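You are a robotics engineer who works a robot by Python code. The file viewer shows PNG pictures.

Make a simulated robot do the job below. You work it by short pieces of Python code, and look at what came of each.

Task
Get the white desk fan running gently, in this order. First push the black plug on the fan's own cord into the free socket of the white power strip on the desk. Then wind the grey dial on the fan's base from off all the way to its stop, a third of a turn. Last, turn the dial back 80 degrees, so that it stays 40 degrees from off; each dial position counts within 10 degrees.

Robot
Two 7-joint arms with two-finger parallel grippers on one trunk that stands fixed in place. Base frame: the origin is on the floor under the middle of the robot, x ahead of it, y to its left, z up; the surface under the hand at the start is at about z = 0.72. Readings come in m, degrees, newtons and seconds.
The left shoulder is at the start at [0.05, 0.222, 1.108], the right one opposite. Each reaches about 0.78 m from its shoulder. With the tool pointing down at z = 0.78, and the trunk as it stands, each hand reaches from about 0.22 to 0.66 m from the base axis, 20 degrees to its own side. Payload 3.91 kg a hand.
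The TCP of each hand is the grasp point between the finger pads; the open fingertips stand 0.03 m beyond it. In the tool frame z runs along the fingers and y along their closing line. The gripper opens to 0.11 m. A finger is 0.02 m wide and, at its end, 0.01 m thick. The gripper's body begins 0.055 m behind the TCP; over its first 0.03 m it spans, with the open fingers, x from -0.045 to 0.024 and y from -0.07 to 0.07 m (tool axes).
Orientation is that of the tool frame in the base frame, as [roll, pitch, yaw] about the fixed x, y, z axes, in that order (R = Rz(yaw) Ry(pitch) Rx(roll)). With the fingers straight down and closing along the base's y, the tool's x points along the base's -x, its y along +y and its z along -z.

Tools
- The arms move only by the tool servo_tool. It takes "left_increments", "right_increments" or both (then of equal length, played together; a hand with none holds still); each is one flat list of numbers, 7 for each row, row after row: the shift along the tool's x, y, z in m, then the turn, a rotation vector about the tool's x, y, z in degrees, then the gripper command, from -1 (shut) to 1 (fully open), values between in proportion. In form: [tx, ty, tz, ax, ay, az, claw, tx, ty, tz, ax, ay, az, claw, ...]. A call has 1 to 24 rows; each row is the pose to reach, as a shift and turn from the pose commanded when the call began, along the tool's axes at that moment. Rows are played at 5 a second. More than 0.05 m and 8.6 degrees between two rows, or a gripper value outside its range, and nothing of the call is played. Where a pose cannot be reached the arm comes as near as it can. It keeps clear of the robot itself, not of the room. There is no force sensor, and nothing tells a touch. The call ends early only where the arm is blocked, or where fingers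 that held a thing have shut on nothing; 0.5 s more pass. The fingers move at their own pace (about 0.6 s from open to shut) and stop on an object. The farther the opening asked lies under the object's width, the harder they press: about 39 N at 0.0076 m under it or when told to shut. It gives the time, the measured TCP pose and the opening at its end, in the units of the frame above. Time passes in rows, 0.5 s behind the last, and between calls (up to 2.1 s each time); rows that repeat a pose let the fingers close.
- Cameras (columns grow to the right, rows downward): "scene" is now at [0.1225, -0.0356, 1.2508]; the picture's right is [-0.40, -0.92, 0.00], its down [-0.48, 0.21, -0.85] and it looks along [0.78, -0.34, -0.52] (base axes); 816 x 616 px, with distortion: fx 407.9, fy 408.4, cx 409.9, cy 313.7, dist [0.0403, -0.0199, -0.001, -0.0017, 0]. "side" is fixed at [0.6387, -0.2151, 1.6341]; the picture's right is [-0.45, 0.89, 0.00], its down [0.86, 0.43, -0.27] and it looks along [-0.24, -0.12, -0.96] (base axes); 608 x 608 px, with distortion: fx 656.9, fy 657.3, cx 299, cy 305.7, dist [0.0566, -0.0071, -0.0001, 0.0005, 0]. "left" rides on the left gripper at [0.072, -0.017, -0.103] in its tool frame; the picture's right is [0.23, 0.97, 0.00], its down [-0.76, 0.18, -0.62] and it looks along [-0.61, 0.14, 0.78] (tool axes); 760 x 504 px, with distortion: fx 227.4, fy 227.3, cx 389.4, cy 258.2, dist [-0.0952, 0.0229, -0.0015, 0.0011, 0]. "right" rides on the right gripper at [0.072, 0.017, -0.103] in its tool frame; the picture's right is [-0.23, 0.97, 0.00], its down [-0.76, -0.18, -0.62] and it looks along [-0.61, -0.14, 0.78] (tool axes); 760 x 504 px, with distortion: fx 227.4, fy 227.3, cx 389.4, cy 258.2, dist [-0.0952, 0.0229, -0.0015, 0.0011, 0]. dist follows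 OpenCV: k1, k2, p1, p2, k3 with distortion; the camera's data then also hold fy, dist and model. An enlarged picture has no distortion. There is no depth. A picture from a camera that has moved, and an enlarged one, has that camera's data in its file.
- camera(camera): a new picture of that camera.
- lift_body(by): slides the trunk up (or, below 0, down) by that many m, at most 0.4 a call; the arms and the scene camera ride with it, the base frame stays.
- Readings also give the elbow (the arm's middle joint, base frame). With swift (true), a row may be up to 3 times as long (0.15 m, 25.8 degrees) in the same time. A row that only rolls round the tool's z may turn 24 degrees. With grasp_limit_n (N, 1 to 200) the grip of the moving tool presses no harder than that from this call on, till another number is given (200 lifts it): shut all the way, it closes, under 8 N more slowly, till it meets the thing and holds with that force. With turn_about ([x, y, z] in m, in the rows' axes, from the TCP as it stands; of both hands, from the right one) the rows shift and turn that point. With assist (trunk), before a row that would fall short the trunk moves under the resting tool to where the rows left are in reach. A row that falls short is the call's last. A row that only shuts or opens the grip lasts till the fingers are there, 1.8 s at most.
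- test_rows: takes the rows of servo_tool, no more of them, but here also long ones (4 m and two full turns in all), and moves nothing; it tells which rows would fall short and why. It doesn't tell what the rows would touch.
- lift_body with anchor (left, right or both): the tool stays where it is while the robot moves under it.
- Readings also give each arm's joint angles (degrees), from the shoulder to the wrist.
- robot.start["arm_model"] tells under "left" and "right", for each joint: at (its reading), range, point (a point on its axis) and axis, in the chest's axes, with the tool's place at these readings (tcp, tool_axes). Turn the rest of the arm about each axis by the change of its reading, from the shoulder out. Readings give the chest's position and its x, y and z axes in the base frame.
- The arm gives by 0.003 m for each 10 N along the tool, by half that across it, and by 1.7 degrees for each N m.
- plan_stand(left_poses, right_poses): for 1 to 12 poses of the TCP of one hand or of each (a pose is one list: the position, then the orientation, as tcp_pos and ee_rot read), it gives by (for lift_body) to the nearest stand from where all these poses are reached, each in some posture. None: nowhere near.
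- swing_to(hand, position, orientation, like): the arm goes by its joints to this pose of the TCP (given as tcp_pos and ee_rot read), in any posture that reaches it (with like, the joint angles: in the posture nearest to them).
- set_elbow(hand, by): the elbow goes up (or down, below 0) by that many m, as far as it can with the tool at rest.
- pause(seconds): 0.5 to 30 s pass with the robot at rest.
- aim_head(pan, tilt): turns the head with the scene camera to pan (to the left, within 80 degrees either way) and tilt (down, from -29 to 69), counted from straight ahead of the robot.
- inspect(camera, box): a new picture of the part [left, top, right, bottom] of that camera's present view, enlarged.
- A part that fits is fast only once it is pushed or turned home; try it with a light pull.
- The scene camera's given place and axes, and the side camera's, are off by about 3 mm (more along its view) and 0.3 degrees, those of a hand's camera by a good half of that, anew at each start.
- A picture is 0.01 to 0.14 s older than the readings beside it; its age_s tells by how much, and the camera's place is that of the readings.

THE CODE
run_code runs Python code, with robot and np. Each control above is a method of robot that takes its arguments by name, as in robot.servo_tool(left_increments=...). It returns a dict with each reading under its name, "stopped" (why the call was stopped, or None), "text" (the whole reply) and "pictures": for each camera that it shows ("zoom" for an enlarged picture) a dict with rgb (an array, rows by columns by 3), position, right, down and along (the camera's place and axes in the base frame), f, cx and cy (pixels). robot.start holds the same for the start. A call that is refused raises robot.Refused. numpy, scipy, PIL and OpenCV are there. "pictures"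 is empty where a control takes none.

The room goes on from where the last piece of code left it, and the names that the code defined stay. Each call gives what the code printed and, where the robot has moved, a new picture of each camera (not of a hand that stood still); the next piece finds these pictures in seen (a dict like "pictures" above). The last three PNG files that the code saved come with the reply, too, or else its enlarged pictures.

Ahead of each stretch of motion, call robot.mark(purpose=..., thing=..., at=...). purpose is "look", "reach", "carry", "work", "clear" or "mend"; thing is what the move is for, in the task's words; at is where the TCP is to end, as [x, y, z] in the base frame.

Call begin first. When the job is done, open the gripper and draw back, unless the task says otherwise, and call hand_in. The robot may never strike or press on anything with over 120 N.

Request:
begin()

```text
The code runs in /workdir/runs/start0.
time: 0.0
left_tcp_pos: [0.3961, -0.076, 1.0503]
left_ee_rot: [180.0, 0.1, -180.0]
left_finger_gap: 0.11
left_joint angles: [103.8, -0.5, -81.0, 79.4, -77.9, 101.1, -97.8]
left_elbow: [0.3366, 0.202, 1.1809]
right_tcp_pos: [0.3297, -0.4043, 1.0234]
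right_ee_rot: [-180.0, 0.0, -180.0]
right_finger_gap: 0.11
right_joint angles: [45.1, 82.9, -19.9, 114.7, -83.7, 115.2, -150.0]
right_elbow: [0.0947, -0.517, 1.0911]
trunk travel left (down, up): [-0.35, 0.133]
chest position: [0.0002, 0.0, 1.1074]
chest axes: [[1.0, 0.0, 0.0], [0.0, 1.0, 0.0], [0.0, 0.0, 1.0]]
head pan, tilt: [-23.4, 31.3]
at 0 s; pictures: scene, right, left, side
```

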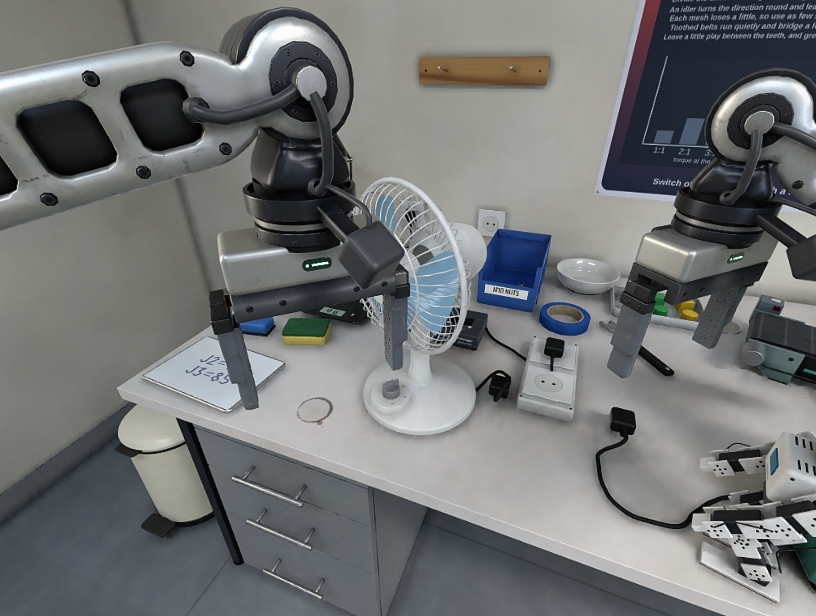

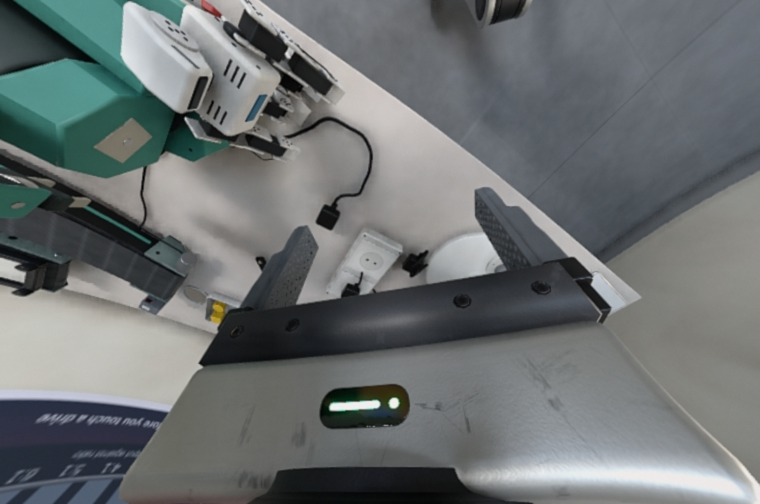

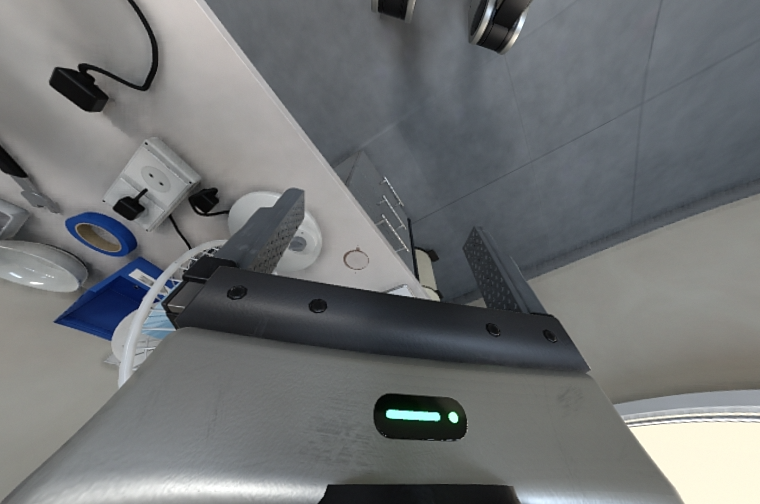

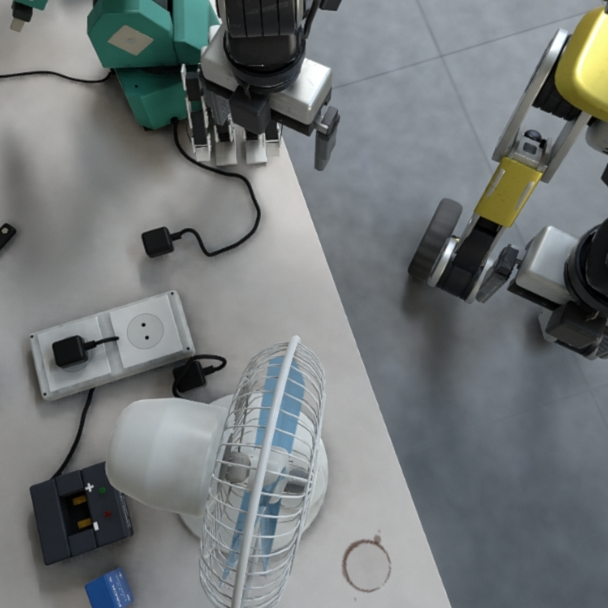

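```python
import pickle
from PIL import Image
print(robot.start.keys())
print(robot.start['arm_model'])
for k,v in robot.start['pictures'].items():
    print(k,{a:b for a,b in v.items() if a!='rgb'})
Z={}
Z['s1']=robot.inspect(camera='scene',box=[460,330,600,435])['pictures']['zoom']
Z['s2']=robot.inspect(camera='scene',box=[350,350,490,455])['pictures']['zoom']
Z['d1']=robot.inspect(camera='side',box=[110,290,250,430])['pictures']['zoom']
for k,v in Z.items():
    print(k,v['rgb'].shape,{a:b for a,b in v.items() if a!='rgb'})
```

```text
dict_keys(['stopped', 'text', 'time', 'left_tcp_pos', 'left_ee_rot', 'left_finger_gap', 'left_joint angles', 'left_elbow', 'right_tcp_pos', 'right_ee_rot', 'right_finger_gap', 'right_joint angles', 'right_elbow', 'trunk travel left (down, up)', 'chest position', 'chest axes', 'head pan, tilt', 'pictures', 'arm_model'])
{'left': {'at': [103.76, -0.46, -80.96, 79.44, -77.94, 101.06, -97.83], 'range': [[-66.0, 170.0], [-23.0, 147.0], [-147.0, 147.0], [2.0, 144.0], [-164.0, 164.0], [-115.0, 115.0], [-172.0, 172.0]], 'point': [[0.05, 0.1578, 0.0], [0.05, 0.2222, 0.0], [0.1367, 0.2215, 0.0212], [0.3382, 0.2001, 0.0738], [0.3697, 0.1139, 0.0956], [0.3959, -0.0765, 0.1331], [0.3959, -0.0765, 0.0781]], 'axis': [[0.0, -1.0, 0.0], [-0.2378, 0.0, 0.9713], [-0.9713, 0.0081, -0.2378], [0.2336, -0.1571, -0.9596], [-0.1336, 0.9723, -0.1917], [0.9907, 0.1363, 0.0011], [-0.0011, -0.0003, 1.0]], 'slides': [False, False, False, False, False, False, False], 'tcp': [0.3961, -0.0764, -0.0569], 'tool_axes': [[-1.0, -0.0001, -0.0011], [-0.0001, 1.0, 0.0003], [0.0011, 0.0003, -1.0]]}, 'right': {'at': [45.14, 82.89, -19.92, 114.69, -83.71, 115.16, -149.99], 'range': [[-66.0, 170.0], [-23.0, 147.0], [-147.0, 147.0], [2.0, 144.0], [-164.0, 164.0], [-115.0, 115.0],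 [-172.0, 172.0]], 'point': [[0.05, -0.1578, 0.0], [0.05, -0.2222, 0.0], [0.0578, -0.3108, -0.0078], [0.0942, -0.5167, -0.0174], [0.1755, -0.4927, 0.0237], [0.329, -0.404, 0.107], [0.329, -0.404, 0.052]], 'axis': [[0.0, -1.0, 0.0], [-0.7054, 0.0, -0.7088], [0.0878, -0.9923, -0.0874], [-0.4209, -0.1164, 0.8996], [0.7837, 0.4528, 0.4252], [-0.5002, 0.8659, -0.0002], [0.0002, -0.0002, -1.0]], 'slides': [False, False, False, False, False, False, False], 'tcp': [0.329, -0.404, -0.083], 'tool_axes': [[-1.0, -0.0001, -0.0002], [-0.0001, 1.0, -0.0002], [0.0002, -0.0002, -1.0]]}}
scene {'position': array([ 0.1225, -0.0356,  1.2508]), 'right': array([-0.3966, -0.918 ,  0.    ]), 'down': array([-0.4773,  0.2062, -0.8542]), 'along': array([ 0.7841, -0.3388, -0.52  ]), 'f': 407.9, 'cx': 409.9, 'cy': 313.7, 'fy': 408.4, 'dist': array([ 0.0403, -0.0199, -0.001 , -0.0017,  0.    ]), 'model': 'radial', 'age_s': 0.048}
right {'position': array([ 0.2574, -0.3875,  1.1285]), 'right': array([2.263e-01, 9.741e-01, 3.000e-04]), 'down': array([ 0.7605, -0.1768,  0.6249]), 'along': array([ 0.6087, -0.1412, -0.7807]), 'f': 227.4, 'cx': 389.4, 'cy': 258.2, 'fy': 227.3, 'dist': array([-0.0952,  0.0229, -0.0015,  0.0011,  0.    ]), 'model': 'radial', 'age_s': 0.032}
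left {'position': array([ 0.3232, -0.0946,  1.1541]), 'right': array([-2.281e-01,  9.736e-01, -1.000e-04]), 'down': array([0.7601, 0.1782, 0.6248]), 'along': array([ 0.6083,  0.1425, -0.7808]), 'f': 227.4, 'cx': 389.4, 'cy': 258.2, 'fy': 227.3, 'dist': array([-0.0952,  0.0229, -0.0015,  0.0011,  0.    ]), 'model': 'radial', 'age_s': 0.031}
side {'position': array([ 0.6387, -0.2151,  1.6341]), 'right': array([-0.4506,  0.8927,  0.    ]), 'down': array([ 0.86  ,  0.4341, -0.2682]), 'along': array([-0.2394, -0.1208, -0.9634]), 'f': 656.9, 'cx': 299.0, 'cy': 305.7, 'fy': 657.3, 'dist': array([ 0.0566, -0.0071, -0.0001,  0.0005,  0.    ]), 'model': 'radial', 'age_s': 0.11}
s1 (612, 816, 3) {'position': array([ 0.1225, -0.0356,  1.2508]), 'right': array([-0.3966, -0.918 ,  0.    ]), 'down': array([-0.4773,  0.2062, -0.8542]), 'along': array([ 0.7841, -0.3388, -0.52  ]), 'f': 2387.5, 'cx': -292.1, 'cy': -95.4, 'age_s': 0.048}
s2 (612, 816, 3) {'position': array([ 0.1225, -0.0356,  1.2508]), 'right': array([-0.3966, -0.918 ,  0.    ]), 'down': array([-0.4773,  0.2062, -0.8542]), 'along': array([ 0.7841, -0.3388, -0.52  ]), 'f': 2379.7, 'cx': 348.8, 'cy': -210.1, 'age_s': 0.048}
d1 (608, 608, 3) {'position': array([ 0.6387, -0.2151,  1.6341]), 'right': array([-0.4506,  0.8927,  0.    ]), 'down': array([ 0.86  ,  0.4341, -0.2682]), 'along': array([-0.2394, -0.1208, -0.9634]), 'f': 2859.2, 'cx': 820.0, 'cy': 68.2, 'age_s': 0.11}
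at 0 s; pictures: 002_zoom.png, 003_zoom.png, 004_zoom.png
```

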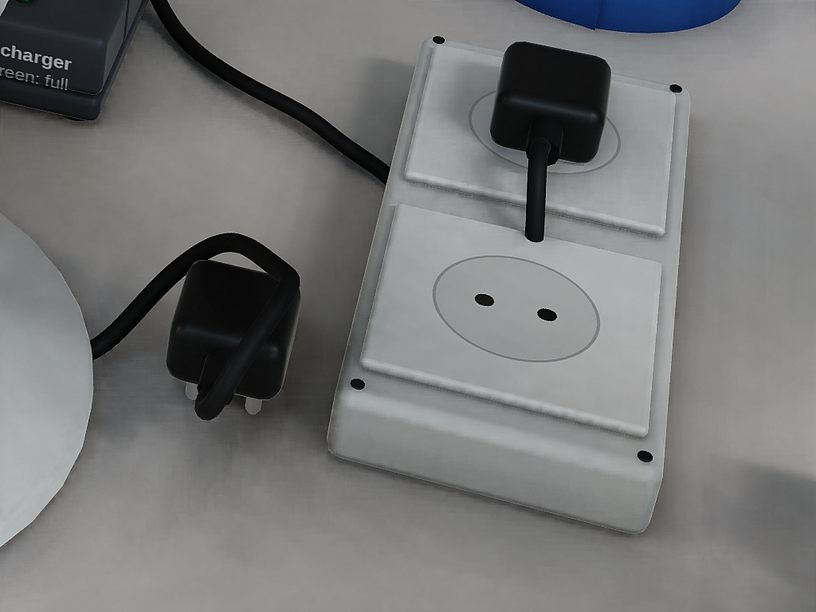

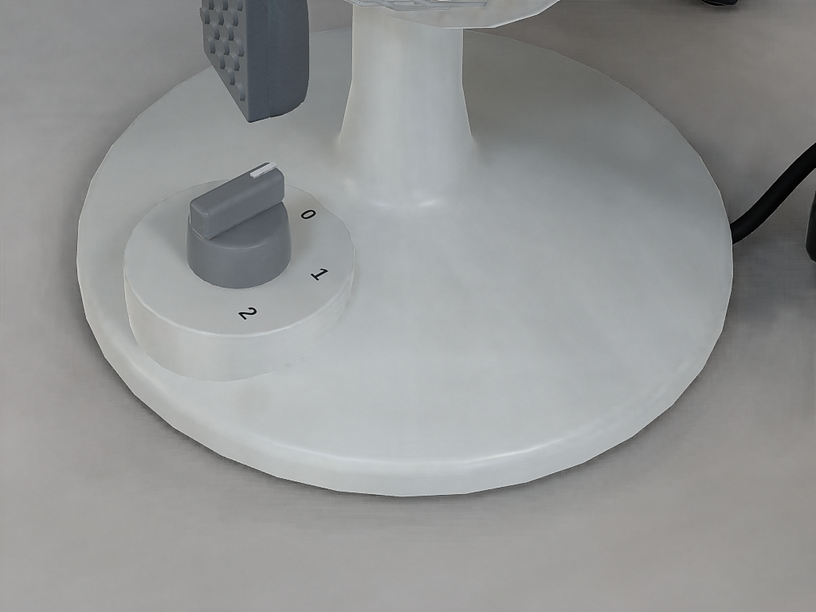

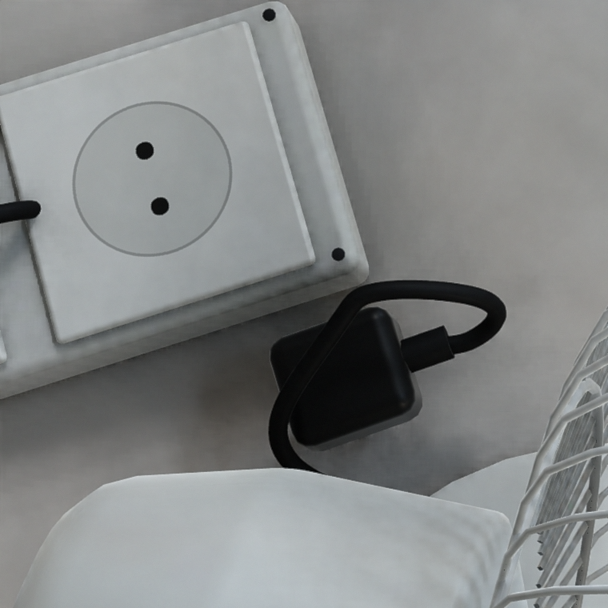

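```python
Z['s3']=robot.inspect(camera='scene',box=[465,358,535,410])['pictures']['zoom']
Z['l1']=robot.inspect(camera='left',box=[125,150,245,230])['pictures']['zoom']
Z['r1']=robot.inspect(camera='right',box=[340,220,460,300])['pictures']['zoom']
for k in ['s3','l1','r1']:
    v=Z[k]
    print(k,v['rgb'].shape,{a:b for a,b in v.items() if a!='rgb'})
```

```text
s3 (612, 816, 3) {'position': array([ 0.1225, -0.0356,  1.2508]), 'right': array([-0.3966, -0.918 ,  0.    ]), 'down': array([-0.4773,  0.2062, -0.8542]), 'along': array([ 0.7841, -0.3388, -0.52  ]), 'f': 4773.1, 'cx': -644.4, 'cy': -514.3, 'age_s': 0.048}
l1 (505, 760, 3) {'position': array([ 0.3232, -0.0946,  1.1541]), 'right': array([-2.281e-01,  9.736e-01, -1.000e-04]), 'down': array([0.7601, 0.1782, 0.6248]), 'along': array([ 0.6083,  0.1425, -0.7808]), 'f': 1201.6, 'cx': 1555.1, 'cy': 645.1, 'age_s': 0.031}
r1 (505, 760, 3) {'position': array([ 0.2574, -0.3875,  1.1285]), 'right': array([2.263e-01, 9.741e-01, 3.000e-04]), 'down': array([ 0.7605, -0.1768,  0.6249]), 'along': array([ 0.6087, -0.1412, -0.7807]), 'f': 1417.1, 'cx': 312.8, 'cy': 240.3, 'age_s': 0.032}
at 0 s; pictures: 005_zoom.png, 006_zoom.png, 007_zoom.png
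```

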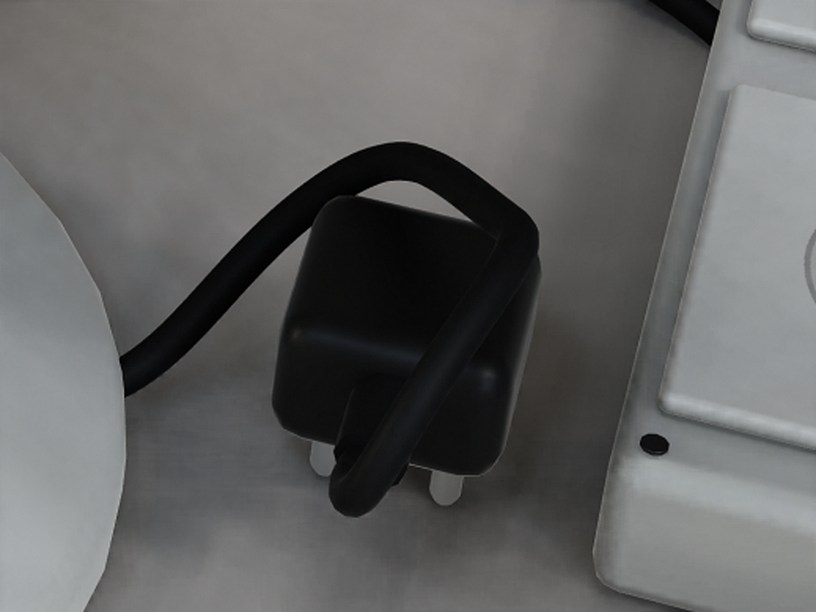

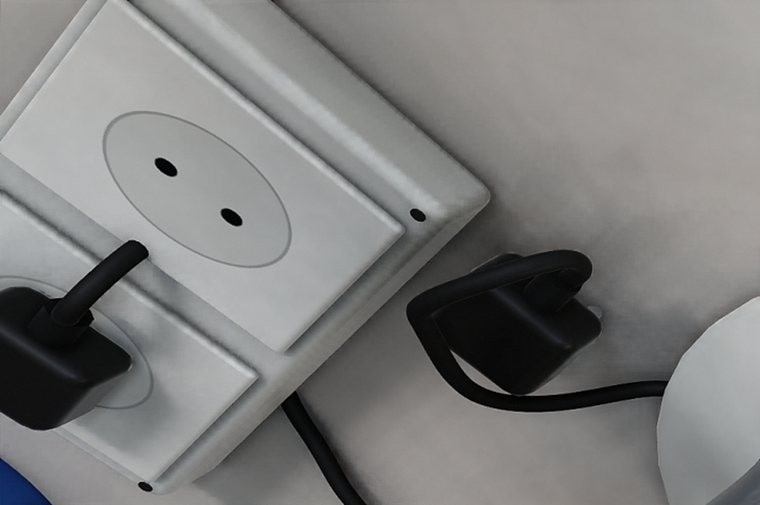

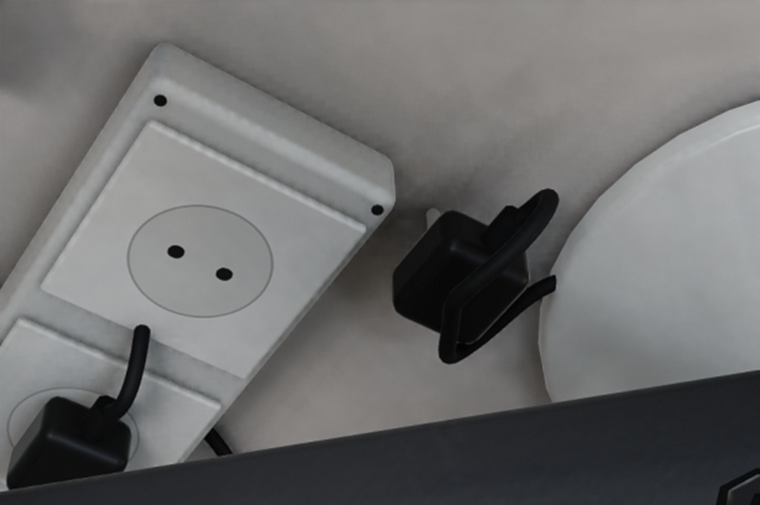

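```python
import cv2
from scipy.spatial.transform import Rotation as Rot
from scipy.optimize import least_squares
np.set_printoptions(precision=4,suppress=True)
def camR(c):
    M=np.array([c['right'],c['down'],c['along']],float)
    U,_,Vt=np.linalg.svd(M); return U@Vt
def ray(c,uv):
    fy=c.get('fy',c['f'])
    if 'dist' in c:
        K=np.array([[c['f'],0,c['cx']],[0,fy,c['cy']],[0,0,1]])
        x,y=cv2.undistortPointsIter(np.array([[uv]],float),K,np.array(c['dist'],float),None,None,(3,100,1e-9))[0,0]
    else:
        x,y=(uv[0]-c['cx'])/c['f'],(uv[1]-c['cy'])/fy
    d=camR(c).T@np.array([x,y,1.]); return np.array(c['position'],float),d/np.linalg.norm(d)
def proj(c,P):
    P=np.atleast_2d(P).astype(float)
    q=(P-c['position'])@camR(c).T
    x,y=q[:,0]/q[:,2],q[:,1]/q[:,2]
    if 'dist' in c:
        k1,k2,p1,p2,k3=c['dist']; r2=x*x+y*y; s=1+k1*r2+k2*r2**2+k3*r2**3
        x,y=x*s+2*p1*x*y+p2*(r2+2*x*x), y*s+p1*(r2+2*y*y)+2*p2*x*y
    return np.stack([c['f']*x+c['cx'],c.get('fy',c['f'])*y+c['cy']],1)
def tri(obs,verbose=True):
    A=np.zeros((3,3));b=np.zeros(3);rs=[]
    for c,uv in obs:
        o,d=ray(c,uv);M=np.eye(3)-np.outer(d,d);A+=M;b+=M@o;rs.append((o,M))
    P=np.linalg.solve(A,b)
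    if verbose: print(P,'res mm',[round(1000*np.linalg.norm(M@(P-o)),2) for o,M in rs])
    return P
def onz(c,uv,z):
    o,d=ray(c,uv); return o+d*(z-o[2])/d[2]
def blob(c,uv,r=16):
    g=c['rgb'].astype(float).mean(2);u,v=int(round(uv[0])),int(round(uv[1]))
    v0=max(0,v-r);u0=max(0,u-r)
    p=g[v0:v+r+1,u0:u+r+1];lo=g[v-1:v+2,u-1:u+2].mean();hi=np.percentile(p,65)
    m=(p<(lo+hi)/2-0.1*(hi-lo)).astype(np.uint8);n,l=cv2.connectedComponents(m);m=l==l[v-v0,u-u0]
    ys,xs=np.nonzero(m);return np.array([xs.mean()+u0,ys.mean()+v0])
F={'hA':{'s1':(484,299.5),'d1':(160,206),'l1':(231.5,217),'r1':(224,274)},
'hB':{'s1':(547,314.5),'d1':(145,150.5),'l1':(166,167),'r1':(176,251.5)},
'sA':{'s1':(357.5,384),'d1':(338,254),'l1':(418,215),'r1':(377,210)},
'sB':{'s1':(645,456.5),'d1':(269,15),'r1':(160.5,100.5)},
'sC':{'s1':(439,40),'l1':(145,487)}}
P={}
for n,o in F.items():
    for k in o: o[k]=blob(Z[k],o[k])
    print(n,o);P[n]=tri([(Z[k],uv) for k,uv in o.items()])
print(P['hA']-P['hB'],np.linalg.norm(P['hA']-P['hB']),P['sA']-P['sB'],P['sC']-P['sA'])
def bright(c,name,g=0.45):
    a=(255*(c['rgb']/255.)**g).astype(np.uint8);Image.fromarray(a).save(name)
Z['d2']=robot.inspect(camera='side',box=[160,340,235,415])['pictures']['zoom']
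Z['l2']=robot.inspect(camera='left',box=[178,180,238,220])['pictures']['zoom']
Z['r2']=robot.inspect(camera='right',box=[388,243,448,283])['pictures']['zoom']
def gam(c,g=0.45): return (255*np.clip(c['rgb']/160.,0,1)**g).astype(np.uint8)
def mosaic(ims,name):
    h=max(i.shape[0] for i in ims);w=max(i.shape[1] for i in ims)
    n=len(ims);cols=2 if n>1 else 1;rows=(n+1)//2
    M=np.zeros((h*rows,w*cols,3),np.uint8)
    for j,i in enumerate(ims): M[(j//2)*h:(j//2)*h+i.shape[0],(j%2)*w:(j%2)*w+i.shape[1]]=i
    Image.fromarray(M).save(name)
mosaic([gam(Z[k]) for k in ['s3','d2','l2','r2']],'m.png')
```

```text
hA {'s1': array([483.9492, 299.5028]), 'd1': array([159.465, 205.93 ]), 'l1': array([231.1059, 216.839 ]), 'r1': array([223.6645, 273.6776])}
[ 0.5553 -0.4887  0.7558] res mm [np.float64(1.39), np.float64(1.96), np.float64(1.45), np.float64(0.69)]
hB {'s1': array([546.6872, 314.3911]), 'd1': array([144.1653, 150.2373]), 'l1': array([165.4745, 166.7608]), 'r1': array([175.5938, 251.3187])}
[ 0.5419 -0.5021  0.7559] res mm [np.float64(1.45), np.float64(2.04), np.float64(1.45), np.float64(0.81)]
sA {'s1': array([357.1488, 383.686 ]), 'd1': array([337.7538, 254.0462]), 'l1': array([417.6056, 214.7817]), 'r1': array([377.0319, 209.6489])}
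[ 0.543  -0.4322  0.7517] res mm [np.float64(1.43), np.float64(1.88), np.float64(1.29), np.float64(0.56)]
sB {'s1': array([644.609 , 455.9549]), 'd1': array([268.5678,  14.5678]), 'r1': array([159.8468, 100.2072])}
[ 0.4841 -0.4906  0.7516] res mm [np.float64(1.25), np.float64(1.84), np.float64(1.2)]
sC {'s1': array([438.3429,  39.6143]), 'l1': array([144.837, 486.337])}
[ 0.69   -0.5785  0.7448] res mm [np.float64(1.07), np.float64(1.07)]
[ 0.0134  0.0133 -0.0001] 0.018892439830325895 [0.0588 0.0584 0.0001] [ 0.147  -0.1463 -0.0069]
at 0 s; pictures: m.png
```

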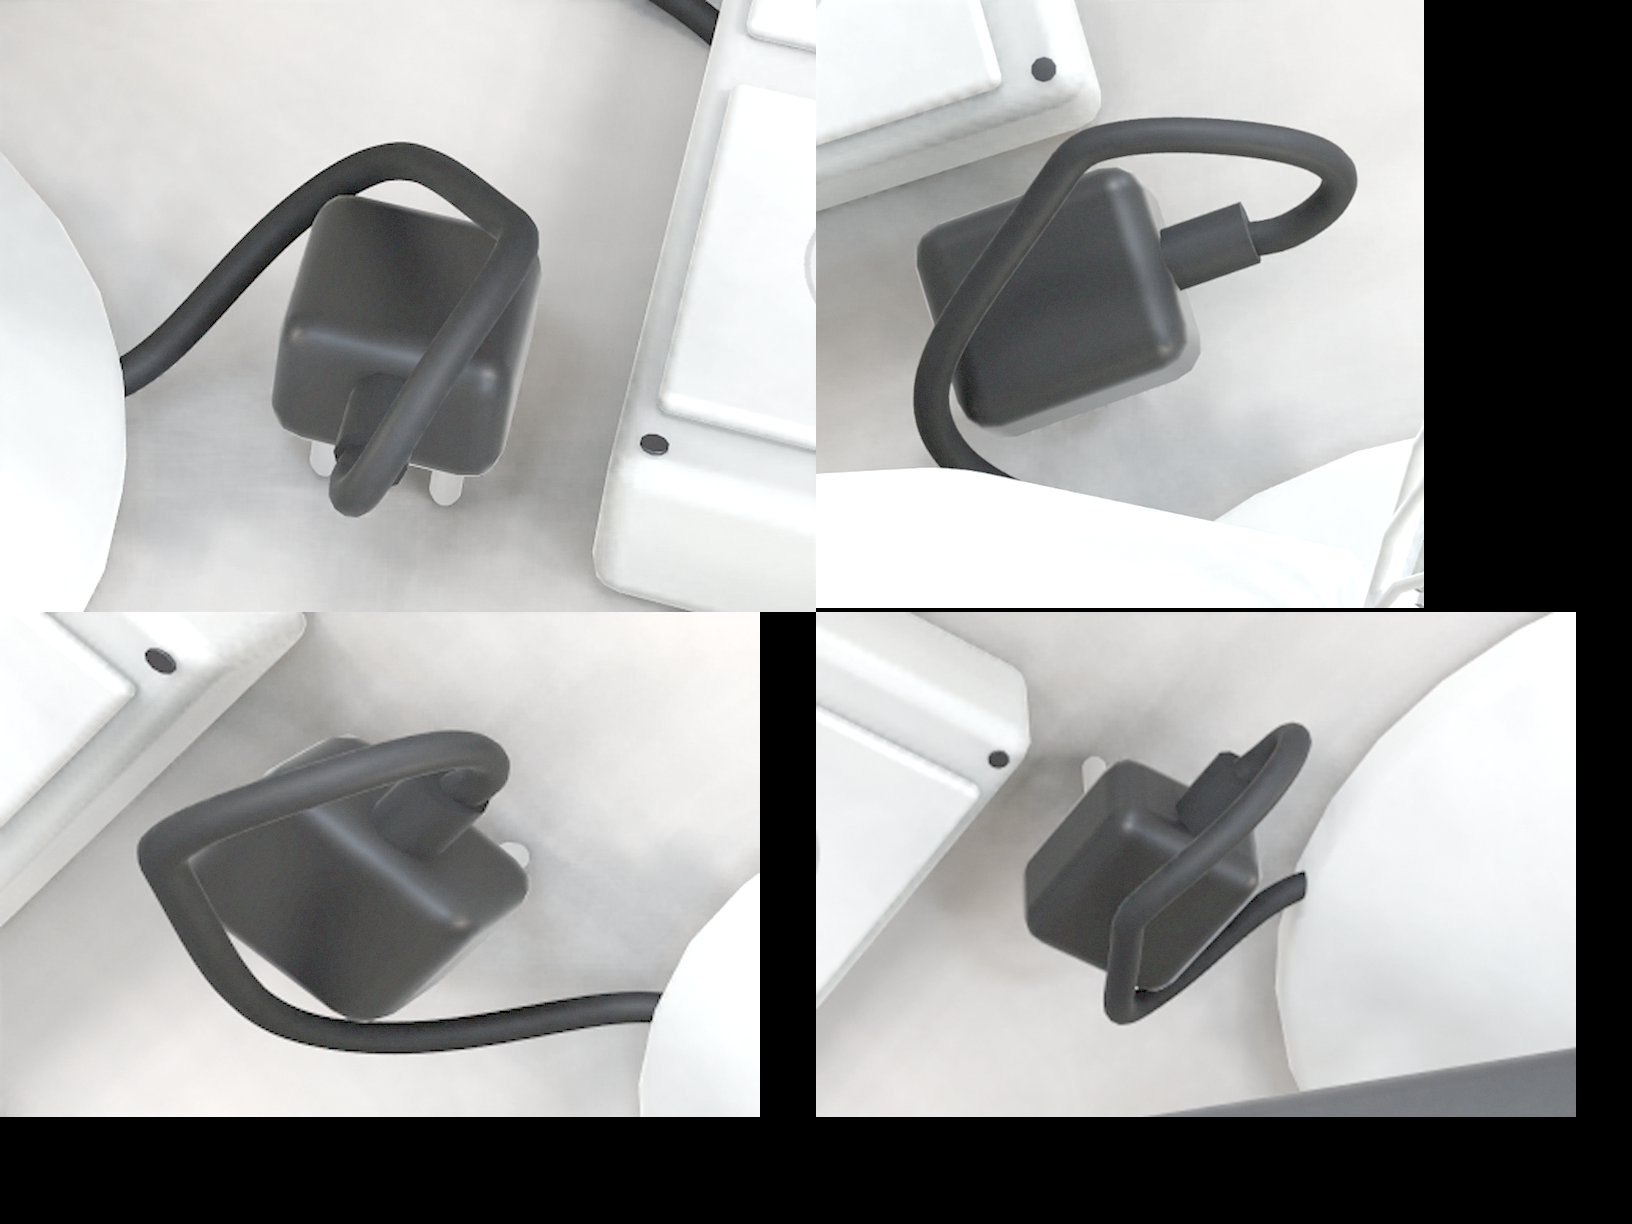

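```python
Z['s4']=robot.inspect(camera='scene',box=[300,165,580,445])['pictures']['zoom']
Z['d3']=robot.inspect(camera='side',box=[80,320,368,608])['pictures']['zoom']
Z['l3']=robot.inspect(camera='left',box=[90,170,390,400])['pictures']['zoom']
```

```text
at 0 s; pictures: 011_zoom.png, 012_zoom.png, 013_zoom.png
```

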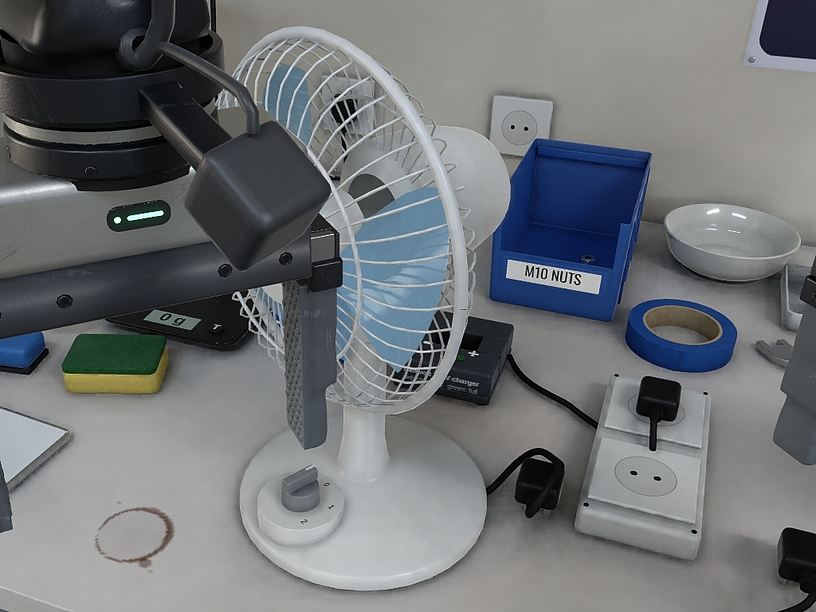

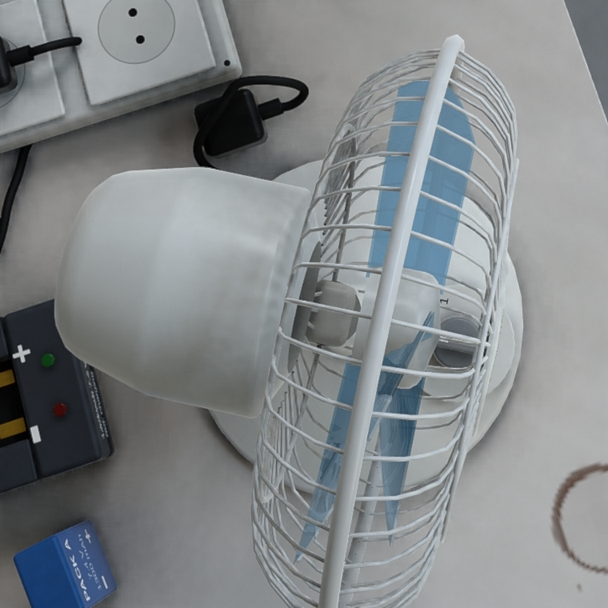

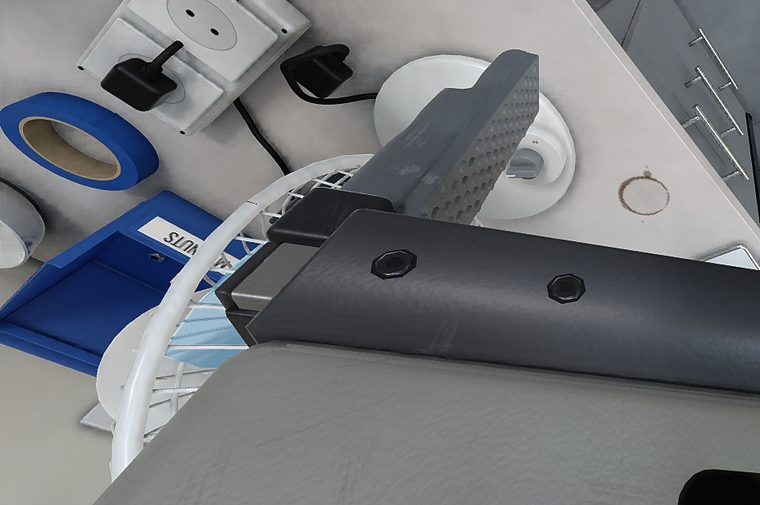

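```python
Z['s5']=robot.inspect(camera='scene',box=[358,370,428,422])['pictures']['zoom']
Z['l4']=robot.inspect(camera='left',box=[265,220,335,270])['pictures']['zoom']
Z['r3']=robot.inspect(camera='right',box=[420,220,530,295])['pictures']['zoom']
```

```text
at 0 s; pictures: 014_zoom.png, 015_zoom.png, 016_zoom.png
```

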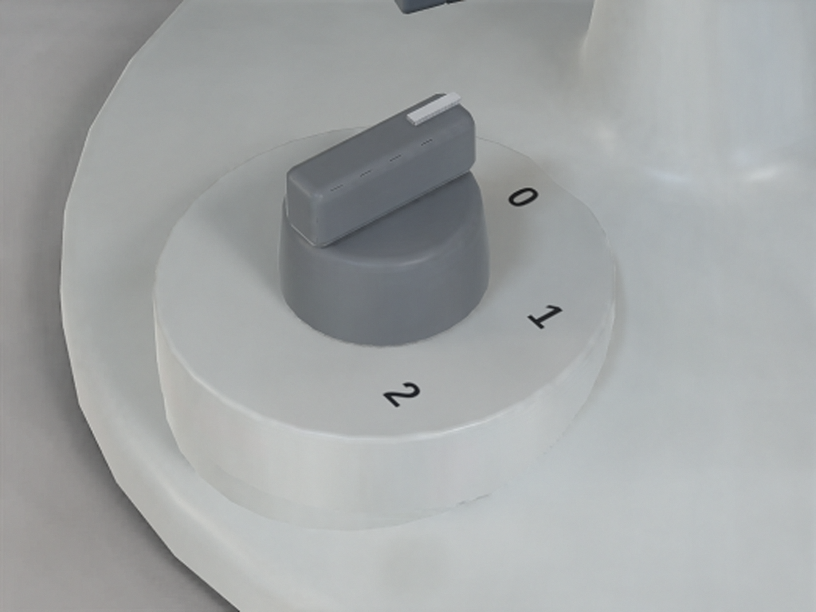

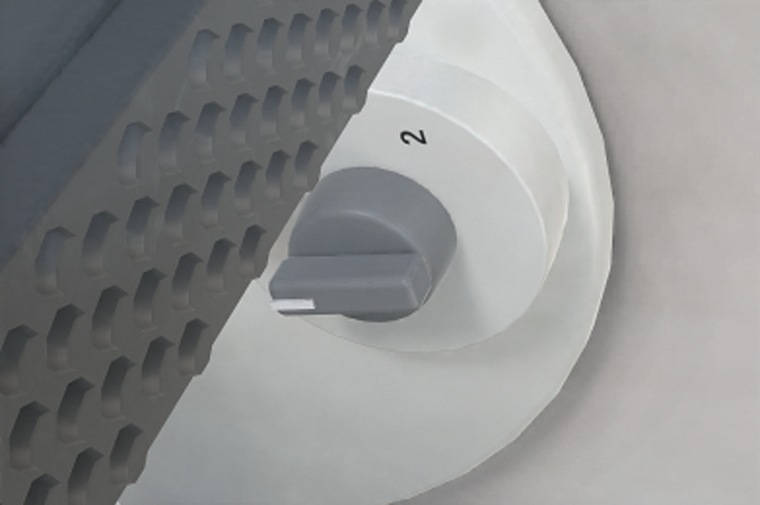

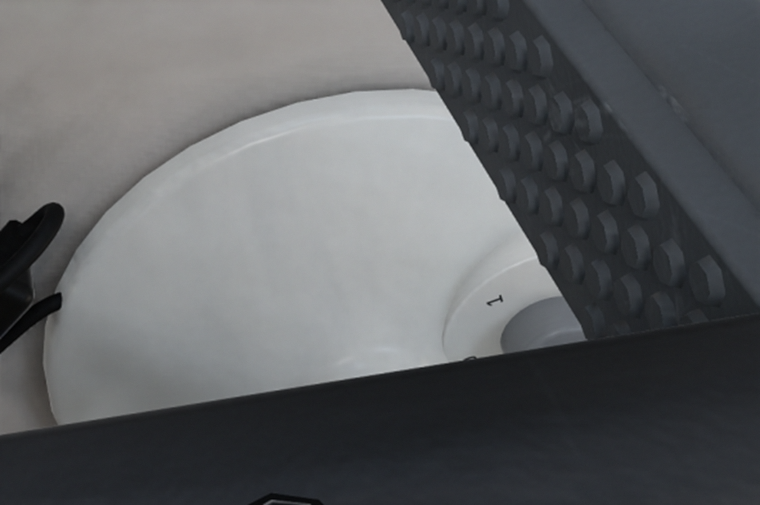

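```python
Z['d4']=robot.inspect(camera='side',box=[250,440,350,540])['pictures']['zoom']
Z['d5']=robot.inspect(camera='side',box=[320,508,420,608])['pictures']['zoom']
Z['s6']=robot.inspect(camera='scene',box=[280,385,350,437])['pictures']['zoom']
Z['l5']=robot.inspect(camera='left',box=[325,235,395,285])['pictures']['zoom']
mosaic([Z[k]['rgb'] for k in ['s6','d4','l5','d5']],'m.png')
Z['d6']=robot.inspect(camera='side',box=[20,310,140,430])['pictures']['zoom']
Z['d7']=robot.inspect(camera='side',box=[20,450,140,570])['pictures']['zoom']
Z['s7']=robot.inspect(camera='scene',box=[440,305,510,357])['pictures']['zoom']
Z['l6']=robot.inspect(camera='left',box=[90,170,190,240])['pictures']['zoom']
mosaic([Z[k]['rgb'] for k in ['s7','d6','l6','d7']],'m2.png')
```

```text
at 0 s; pictures: m.png, m2.png
```

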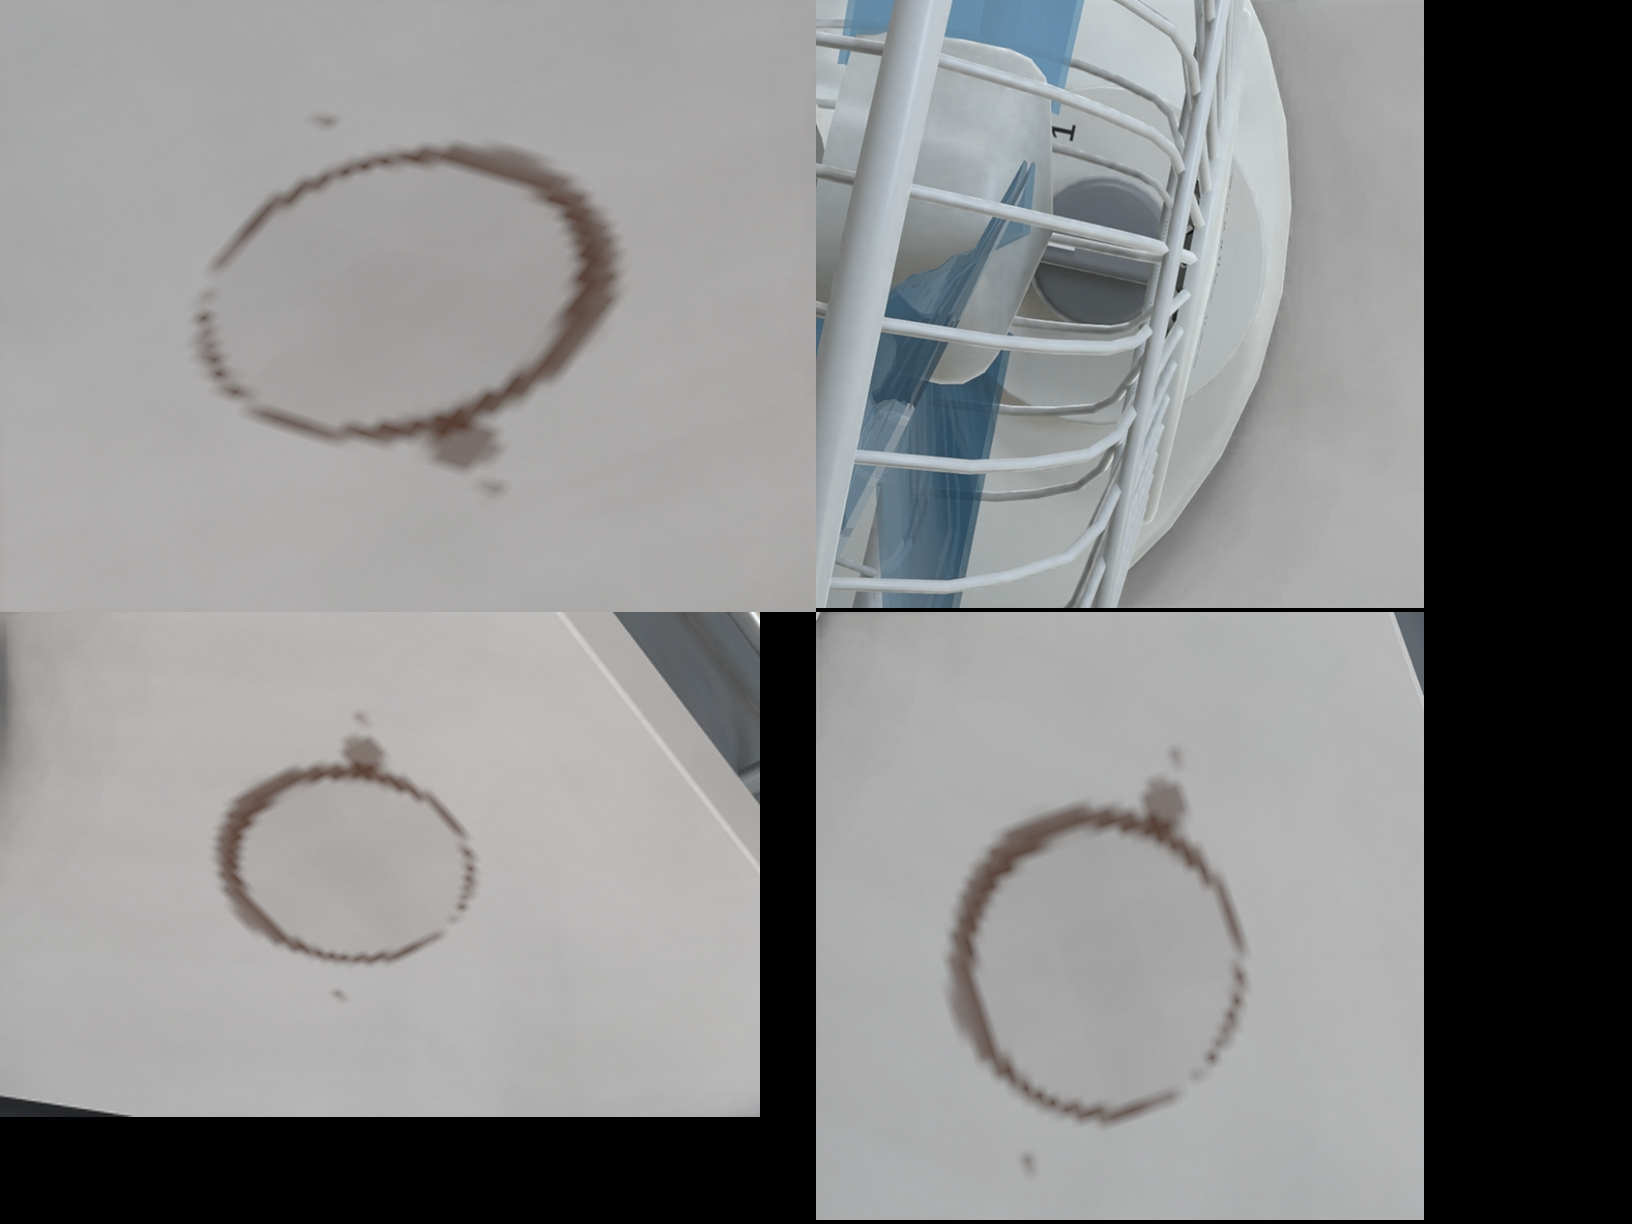

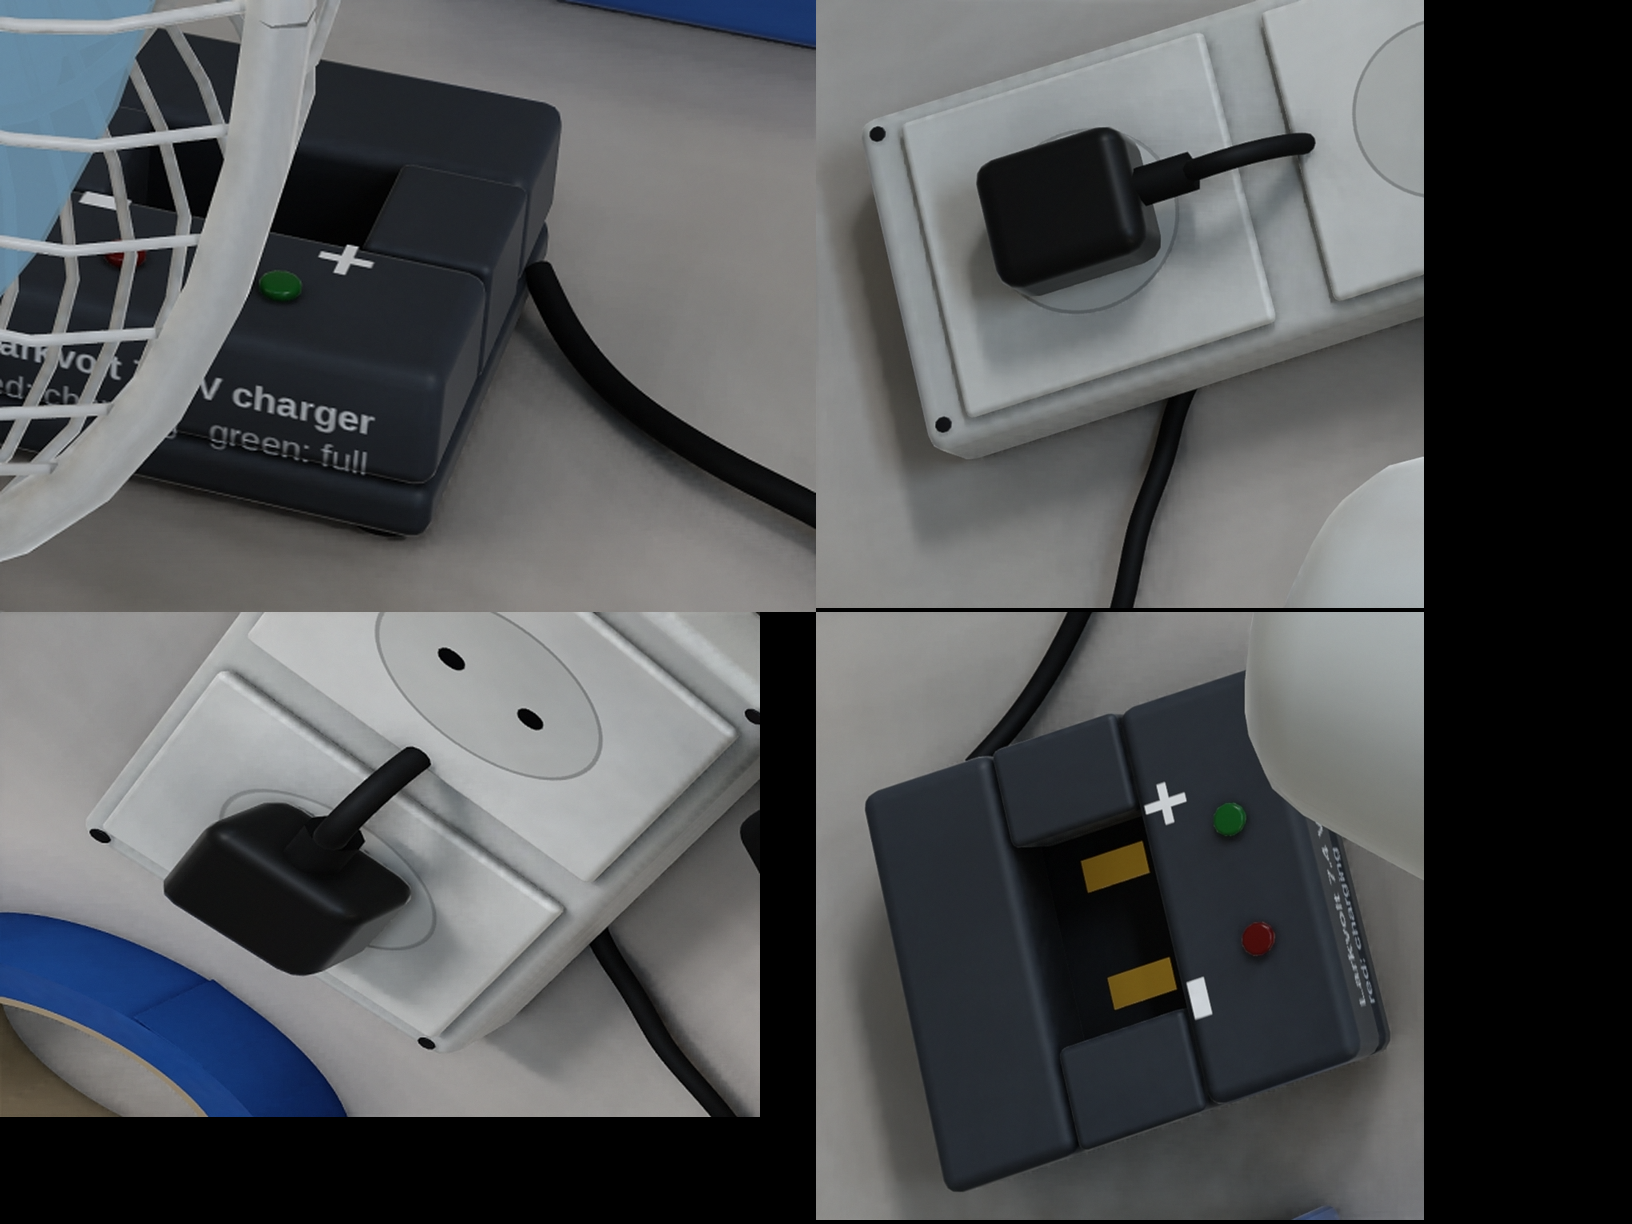

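```python
F['sC']['d6']=blob(Z['d6'],(127.5,424.5))
F['sD']={'s1':blob(Z['s1'],(676,89)),'d6':blob(Z['d6'],(61.5,134)),'l6':blob(Z['l6'],(100,223.5))}
F['c1']={'s6':(489.5,486.5),'l5':(360,105.5),'d5':(359,143.5)}
F['c2']={'s6':(323.5,119.5),'l5':(338.5,382.5),'d5':(211.5,551.5)}
F['plus']={'s7':(345.5,259.5),'d7':(348.7,190.7)}
F['n1']={'s5':(545,316),'d4':(248,131),'r3':(495,300)}
F['n2']={'s5':(402,394),'l4':(412.5,137)}
F['pi']={'s5':(411.5,117.5),'l4':(313.5,305),'d4':(258,246)}
F['po']={'s5':(456.5,95),'l4':(272,305)}
names={'s':'scene','d':'side','l':'left','r':'right'}
sig={'s':(0.003,0.3),'d':(0.003,0.3),'l':(0.0017,0.2),'r':(0.0017,0.2)}
def corr(c,x):
    c=dict(c);R=camR(c);c['position']=np.array(c['position'])+R.T@x[:3]
    R2=Rot.from_rotvec(x[3:]).as_matrix()@R
    c['right'],c['down'],c['along']=R2;return c
keys=list(F);P0=np.array([tri([(Z[k],uv) for k,uv in F[n].items()],False) for n in keys])
def res(x):
    X={c:x[6*i:6*i+6] for i,c in enumerate('sdlr')};Q=dict(zip(keys,x[24:].reshape(-1,3)));r=[]
    for n in keys:
        for k,uv in F[n].items():
            c=corr(Z[k],X[k[0]]);r+=list((proj(c,Q[n])[0]-uv)/c['f']/(0.00025 if n[0] in 'hs' else 0.0005))
    for c in X:
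        s=np.array([1,1,1.6])*sig[c][0]/1.3
        r+=list(X[c][:3]/s)+list(X[c][3:]/np.radians(sig[c][1]/1.3))
    for a in ['sB','sC','sD']: r.append((Q[a][2]-Q['sA'][2])/0.0002)
    r.append((Q['c1'][2]-Q['c2'][2])/0.0002)
    return np.array(r)
s=least_squares(res,np.r_[np.zeros(24),P0.ravel()],x_scale=0.001)
X={c:s.x[6*i:6*i+6] for i,c in enumerate('sdlr')};P=dict(zip(keys,s.x[24:].reshape(-1,3)))
print(s.cost)
for c in X: print(c,X[c][:3]*1000,np.degrees(X[c][3:]))
for n in P: print(n,P[n])
C={k:corr(v,X[k[0]]) for k,v in Z.items()}
zt=P['n1'][2]
n0=onz(C['s5'],(523,197),zt);print('n0',n0)
def circ(Q):
    Q=np.array(Q)[:,:2];A=np.c_[2*Q,np.ones(len(Q))];b=(Q**2).sum(1);s=np.linalg.lstsq(A,b,rcond=None)[0];return s[:2],np.sqrt(s[2]+s[0]**2+s[1]**2)
cc,r=circ([n0,P['n1'],P['n2']]);print(cc,r,[np.degrees(np.arctan2(*(p[:2]-cc)[::-1])) for p in (n0,P['n1'],P['n2'])])
print('knob base',circ([onz(C['s5'],u,zt) for u in [(280,275),(290,308),(330,338),(385,346),(440,335),(475,307),(490,270)]]))
print('boss',circ([onz(C['s5'],u,zt) for u in [(155,290),(180,360),(250,415),(390,440),(520,398),(590,325),(607,250),(560,175),(240,160),(180,215)]]))
print('base',circ([onz(C['s2'],u,0.7205) for u in [(100,352),(150,412),(230,465),(400,496),(560,470),(660,403),(720,320)]]))
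print('pins',tri([(C['s3'],(322,465)),(C['l2'],(518,243))]),tri([(C['s3'],(445,490)),(C['r2'],(278,156))]))
```

```text
3.2331509706399366
s [-0.5176 -0.3587  1.5298] [ 0.0195 -0.0131  0.0921]
d [ 0.201   0.4382 -0.5302] [ 0.1376 -0.0386  0.1391]
l [-0.2269 -0.1416  0.6059] [ 0.0127 -0.0489 -0.1688]
r [-0.0844 -0.204  -1.2324] [-0.0075  0.0237  0.0925]
hA [ 0.5565 -0.4888  0.7541]
hB [ 0.543  -0.5021  0.7542]
sA [ 0.5441 -0.4321  0.75  ]
sB [ 0.4856 -0.4907  0.75  ]
sC [ 0.6839 -0.5713  0.7501]
sD [ 0.6254 -0.6299  0.75  ]
c1 [ 0.6392 -0.096   0.7223]
c2 [ 0.7268 -0.0891  0.7223]
plus [ 0.7575 -0.4518  0.7618]
n1 [ 0.614  -0.2381  0.7589]
n2 [ 0.6077 -0.2129  0.7581]
pi [ 0.6343 -0.225   0.7855]
po [ 0.636  -0.2332  0.7859]
n0 [ 0.6395 -0.2452  0.7589]
[ 0.6328 -0.22  ] 0.026072726701973546 [np.float64(-75.12548388161312), np.float64(-136.04042572628427), np.float64(164.23706468519265)]
knob base (array([ 0.6319, -0.2195]), np.float64(0.015765771523730446))
boss (array([ 0.632 , -0.2189]), np.float64(0.03427357834925217))
base (array([ 0.6531, -0.2823]), np.float64(0.10450765556602244))
[ 0.5846 -0.4029  0.7217] res mm [np.float64(0.02), np.float64(0.02)]
[ 0.5702 -0.4159  0.7242] res mm [np.float64(0.23), np.float64(0.23)]
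pins [ 0.5846 -0.4029  0.7217] [ 0.5702 -0.4159  0.7242]
at 0 s; pictures: none, as the robot has not moved
```

```python
rim={'s4':[(240,75),(262,46),(295,33),(335,42),(375,70),(410,115),(438,170),(455,225),(463,280),(460,320),(447,362),(420,395),(385,409)],
'd3':[(455,44),(432,110),(408,200),(385,300),(360,410),(340,520),(329,600)],
'l3':[(365,160),(310,171),(255,203),(205,255),(165,320),(138,390),(124,460)]}
th=np.linspace(0,2*np.pi,3000)
def fanax(az,el):
    n=np.array([np.cos(az)*np.cos(el),np.sin(az)*np.cos(el),np.sin(el)]);u=np.array([-np.sin(az),np.cos(az),0]);return n,u,np.cross(n,u)
def ring(x,a=0,r=None):
    n,u,v=fanax(x[3],x[4]);r=x[5] if r is None else r
    return x[:3]+a*n+r*(np.outer(np.cos(th),u)+np.outer(np.sin(th),v))
def res(x):
    Q=ring(x);r=[]
    for k,us in rim.items():
        p=proj(C[k],Q)
        for u in us: r.append(np.linalg.norm(p-u,axis=1).min())
    return r
s=least_squares(res,[0.64,-0.24,0.98,np.radians(104),0,0.14],x_scale=[.01,.01,.01,.1,.1,.01]);fx=s.x
print(fx,np.degrees(fx[3:5]),np.round(s.fun,1))
def draw(c,curves,col=(255,0,0),g=False):
    im=(gam(c) if g else c['rgb']).copy()
    for Q in curves:
        Q=np.atleast_2d(Q)
        ok=((Q-c['position'])@c['along'])>0.01
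        for p in proj(c,Q[ok]):
            if 0<=p[0]<im.shape[1]-1 and 0<=p[1]<im.shape[0]-1: im[int(round(p[1])),int(round(p[0]))]=col
    return im
prof=[(0,None),(0.035,0.12),(0.045,0.08),(0.05,0.03),(-0.035,0.12),(-0.048,0.055),(-0.11,0.055),(-0.155,0.04)]
mosaic([draw(C[k],[ring(fx,a,r)[::4] for a,r in prof]) for k in ['s4','d3','l3']],'m.png')
```

```text
[ 0.6384 -0.2459  0.9864  1.8309  0.005   0.1298] [104.901    0.2855] [0.7 1.2 0.3 1.3 1.  1.4 0.8 0.1 1.7 1.1 0.1 1.8 0.2 1.  0.2 0.5 0.2 1.5
 0.5 0.8 0.5 0.6 1.3 0.2 1.  1.  1.7]
at 0 s; pictures: m.png
```

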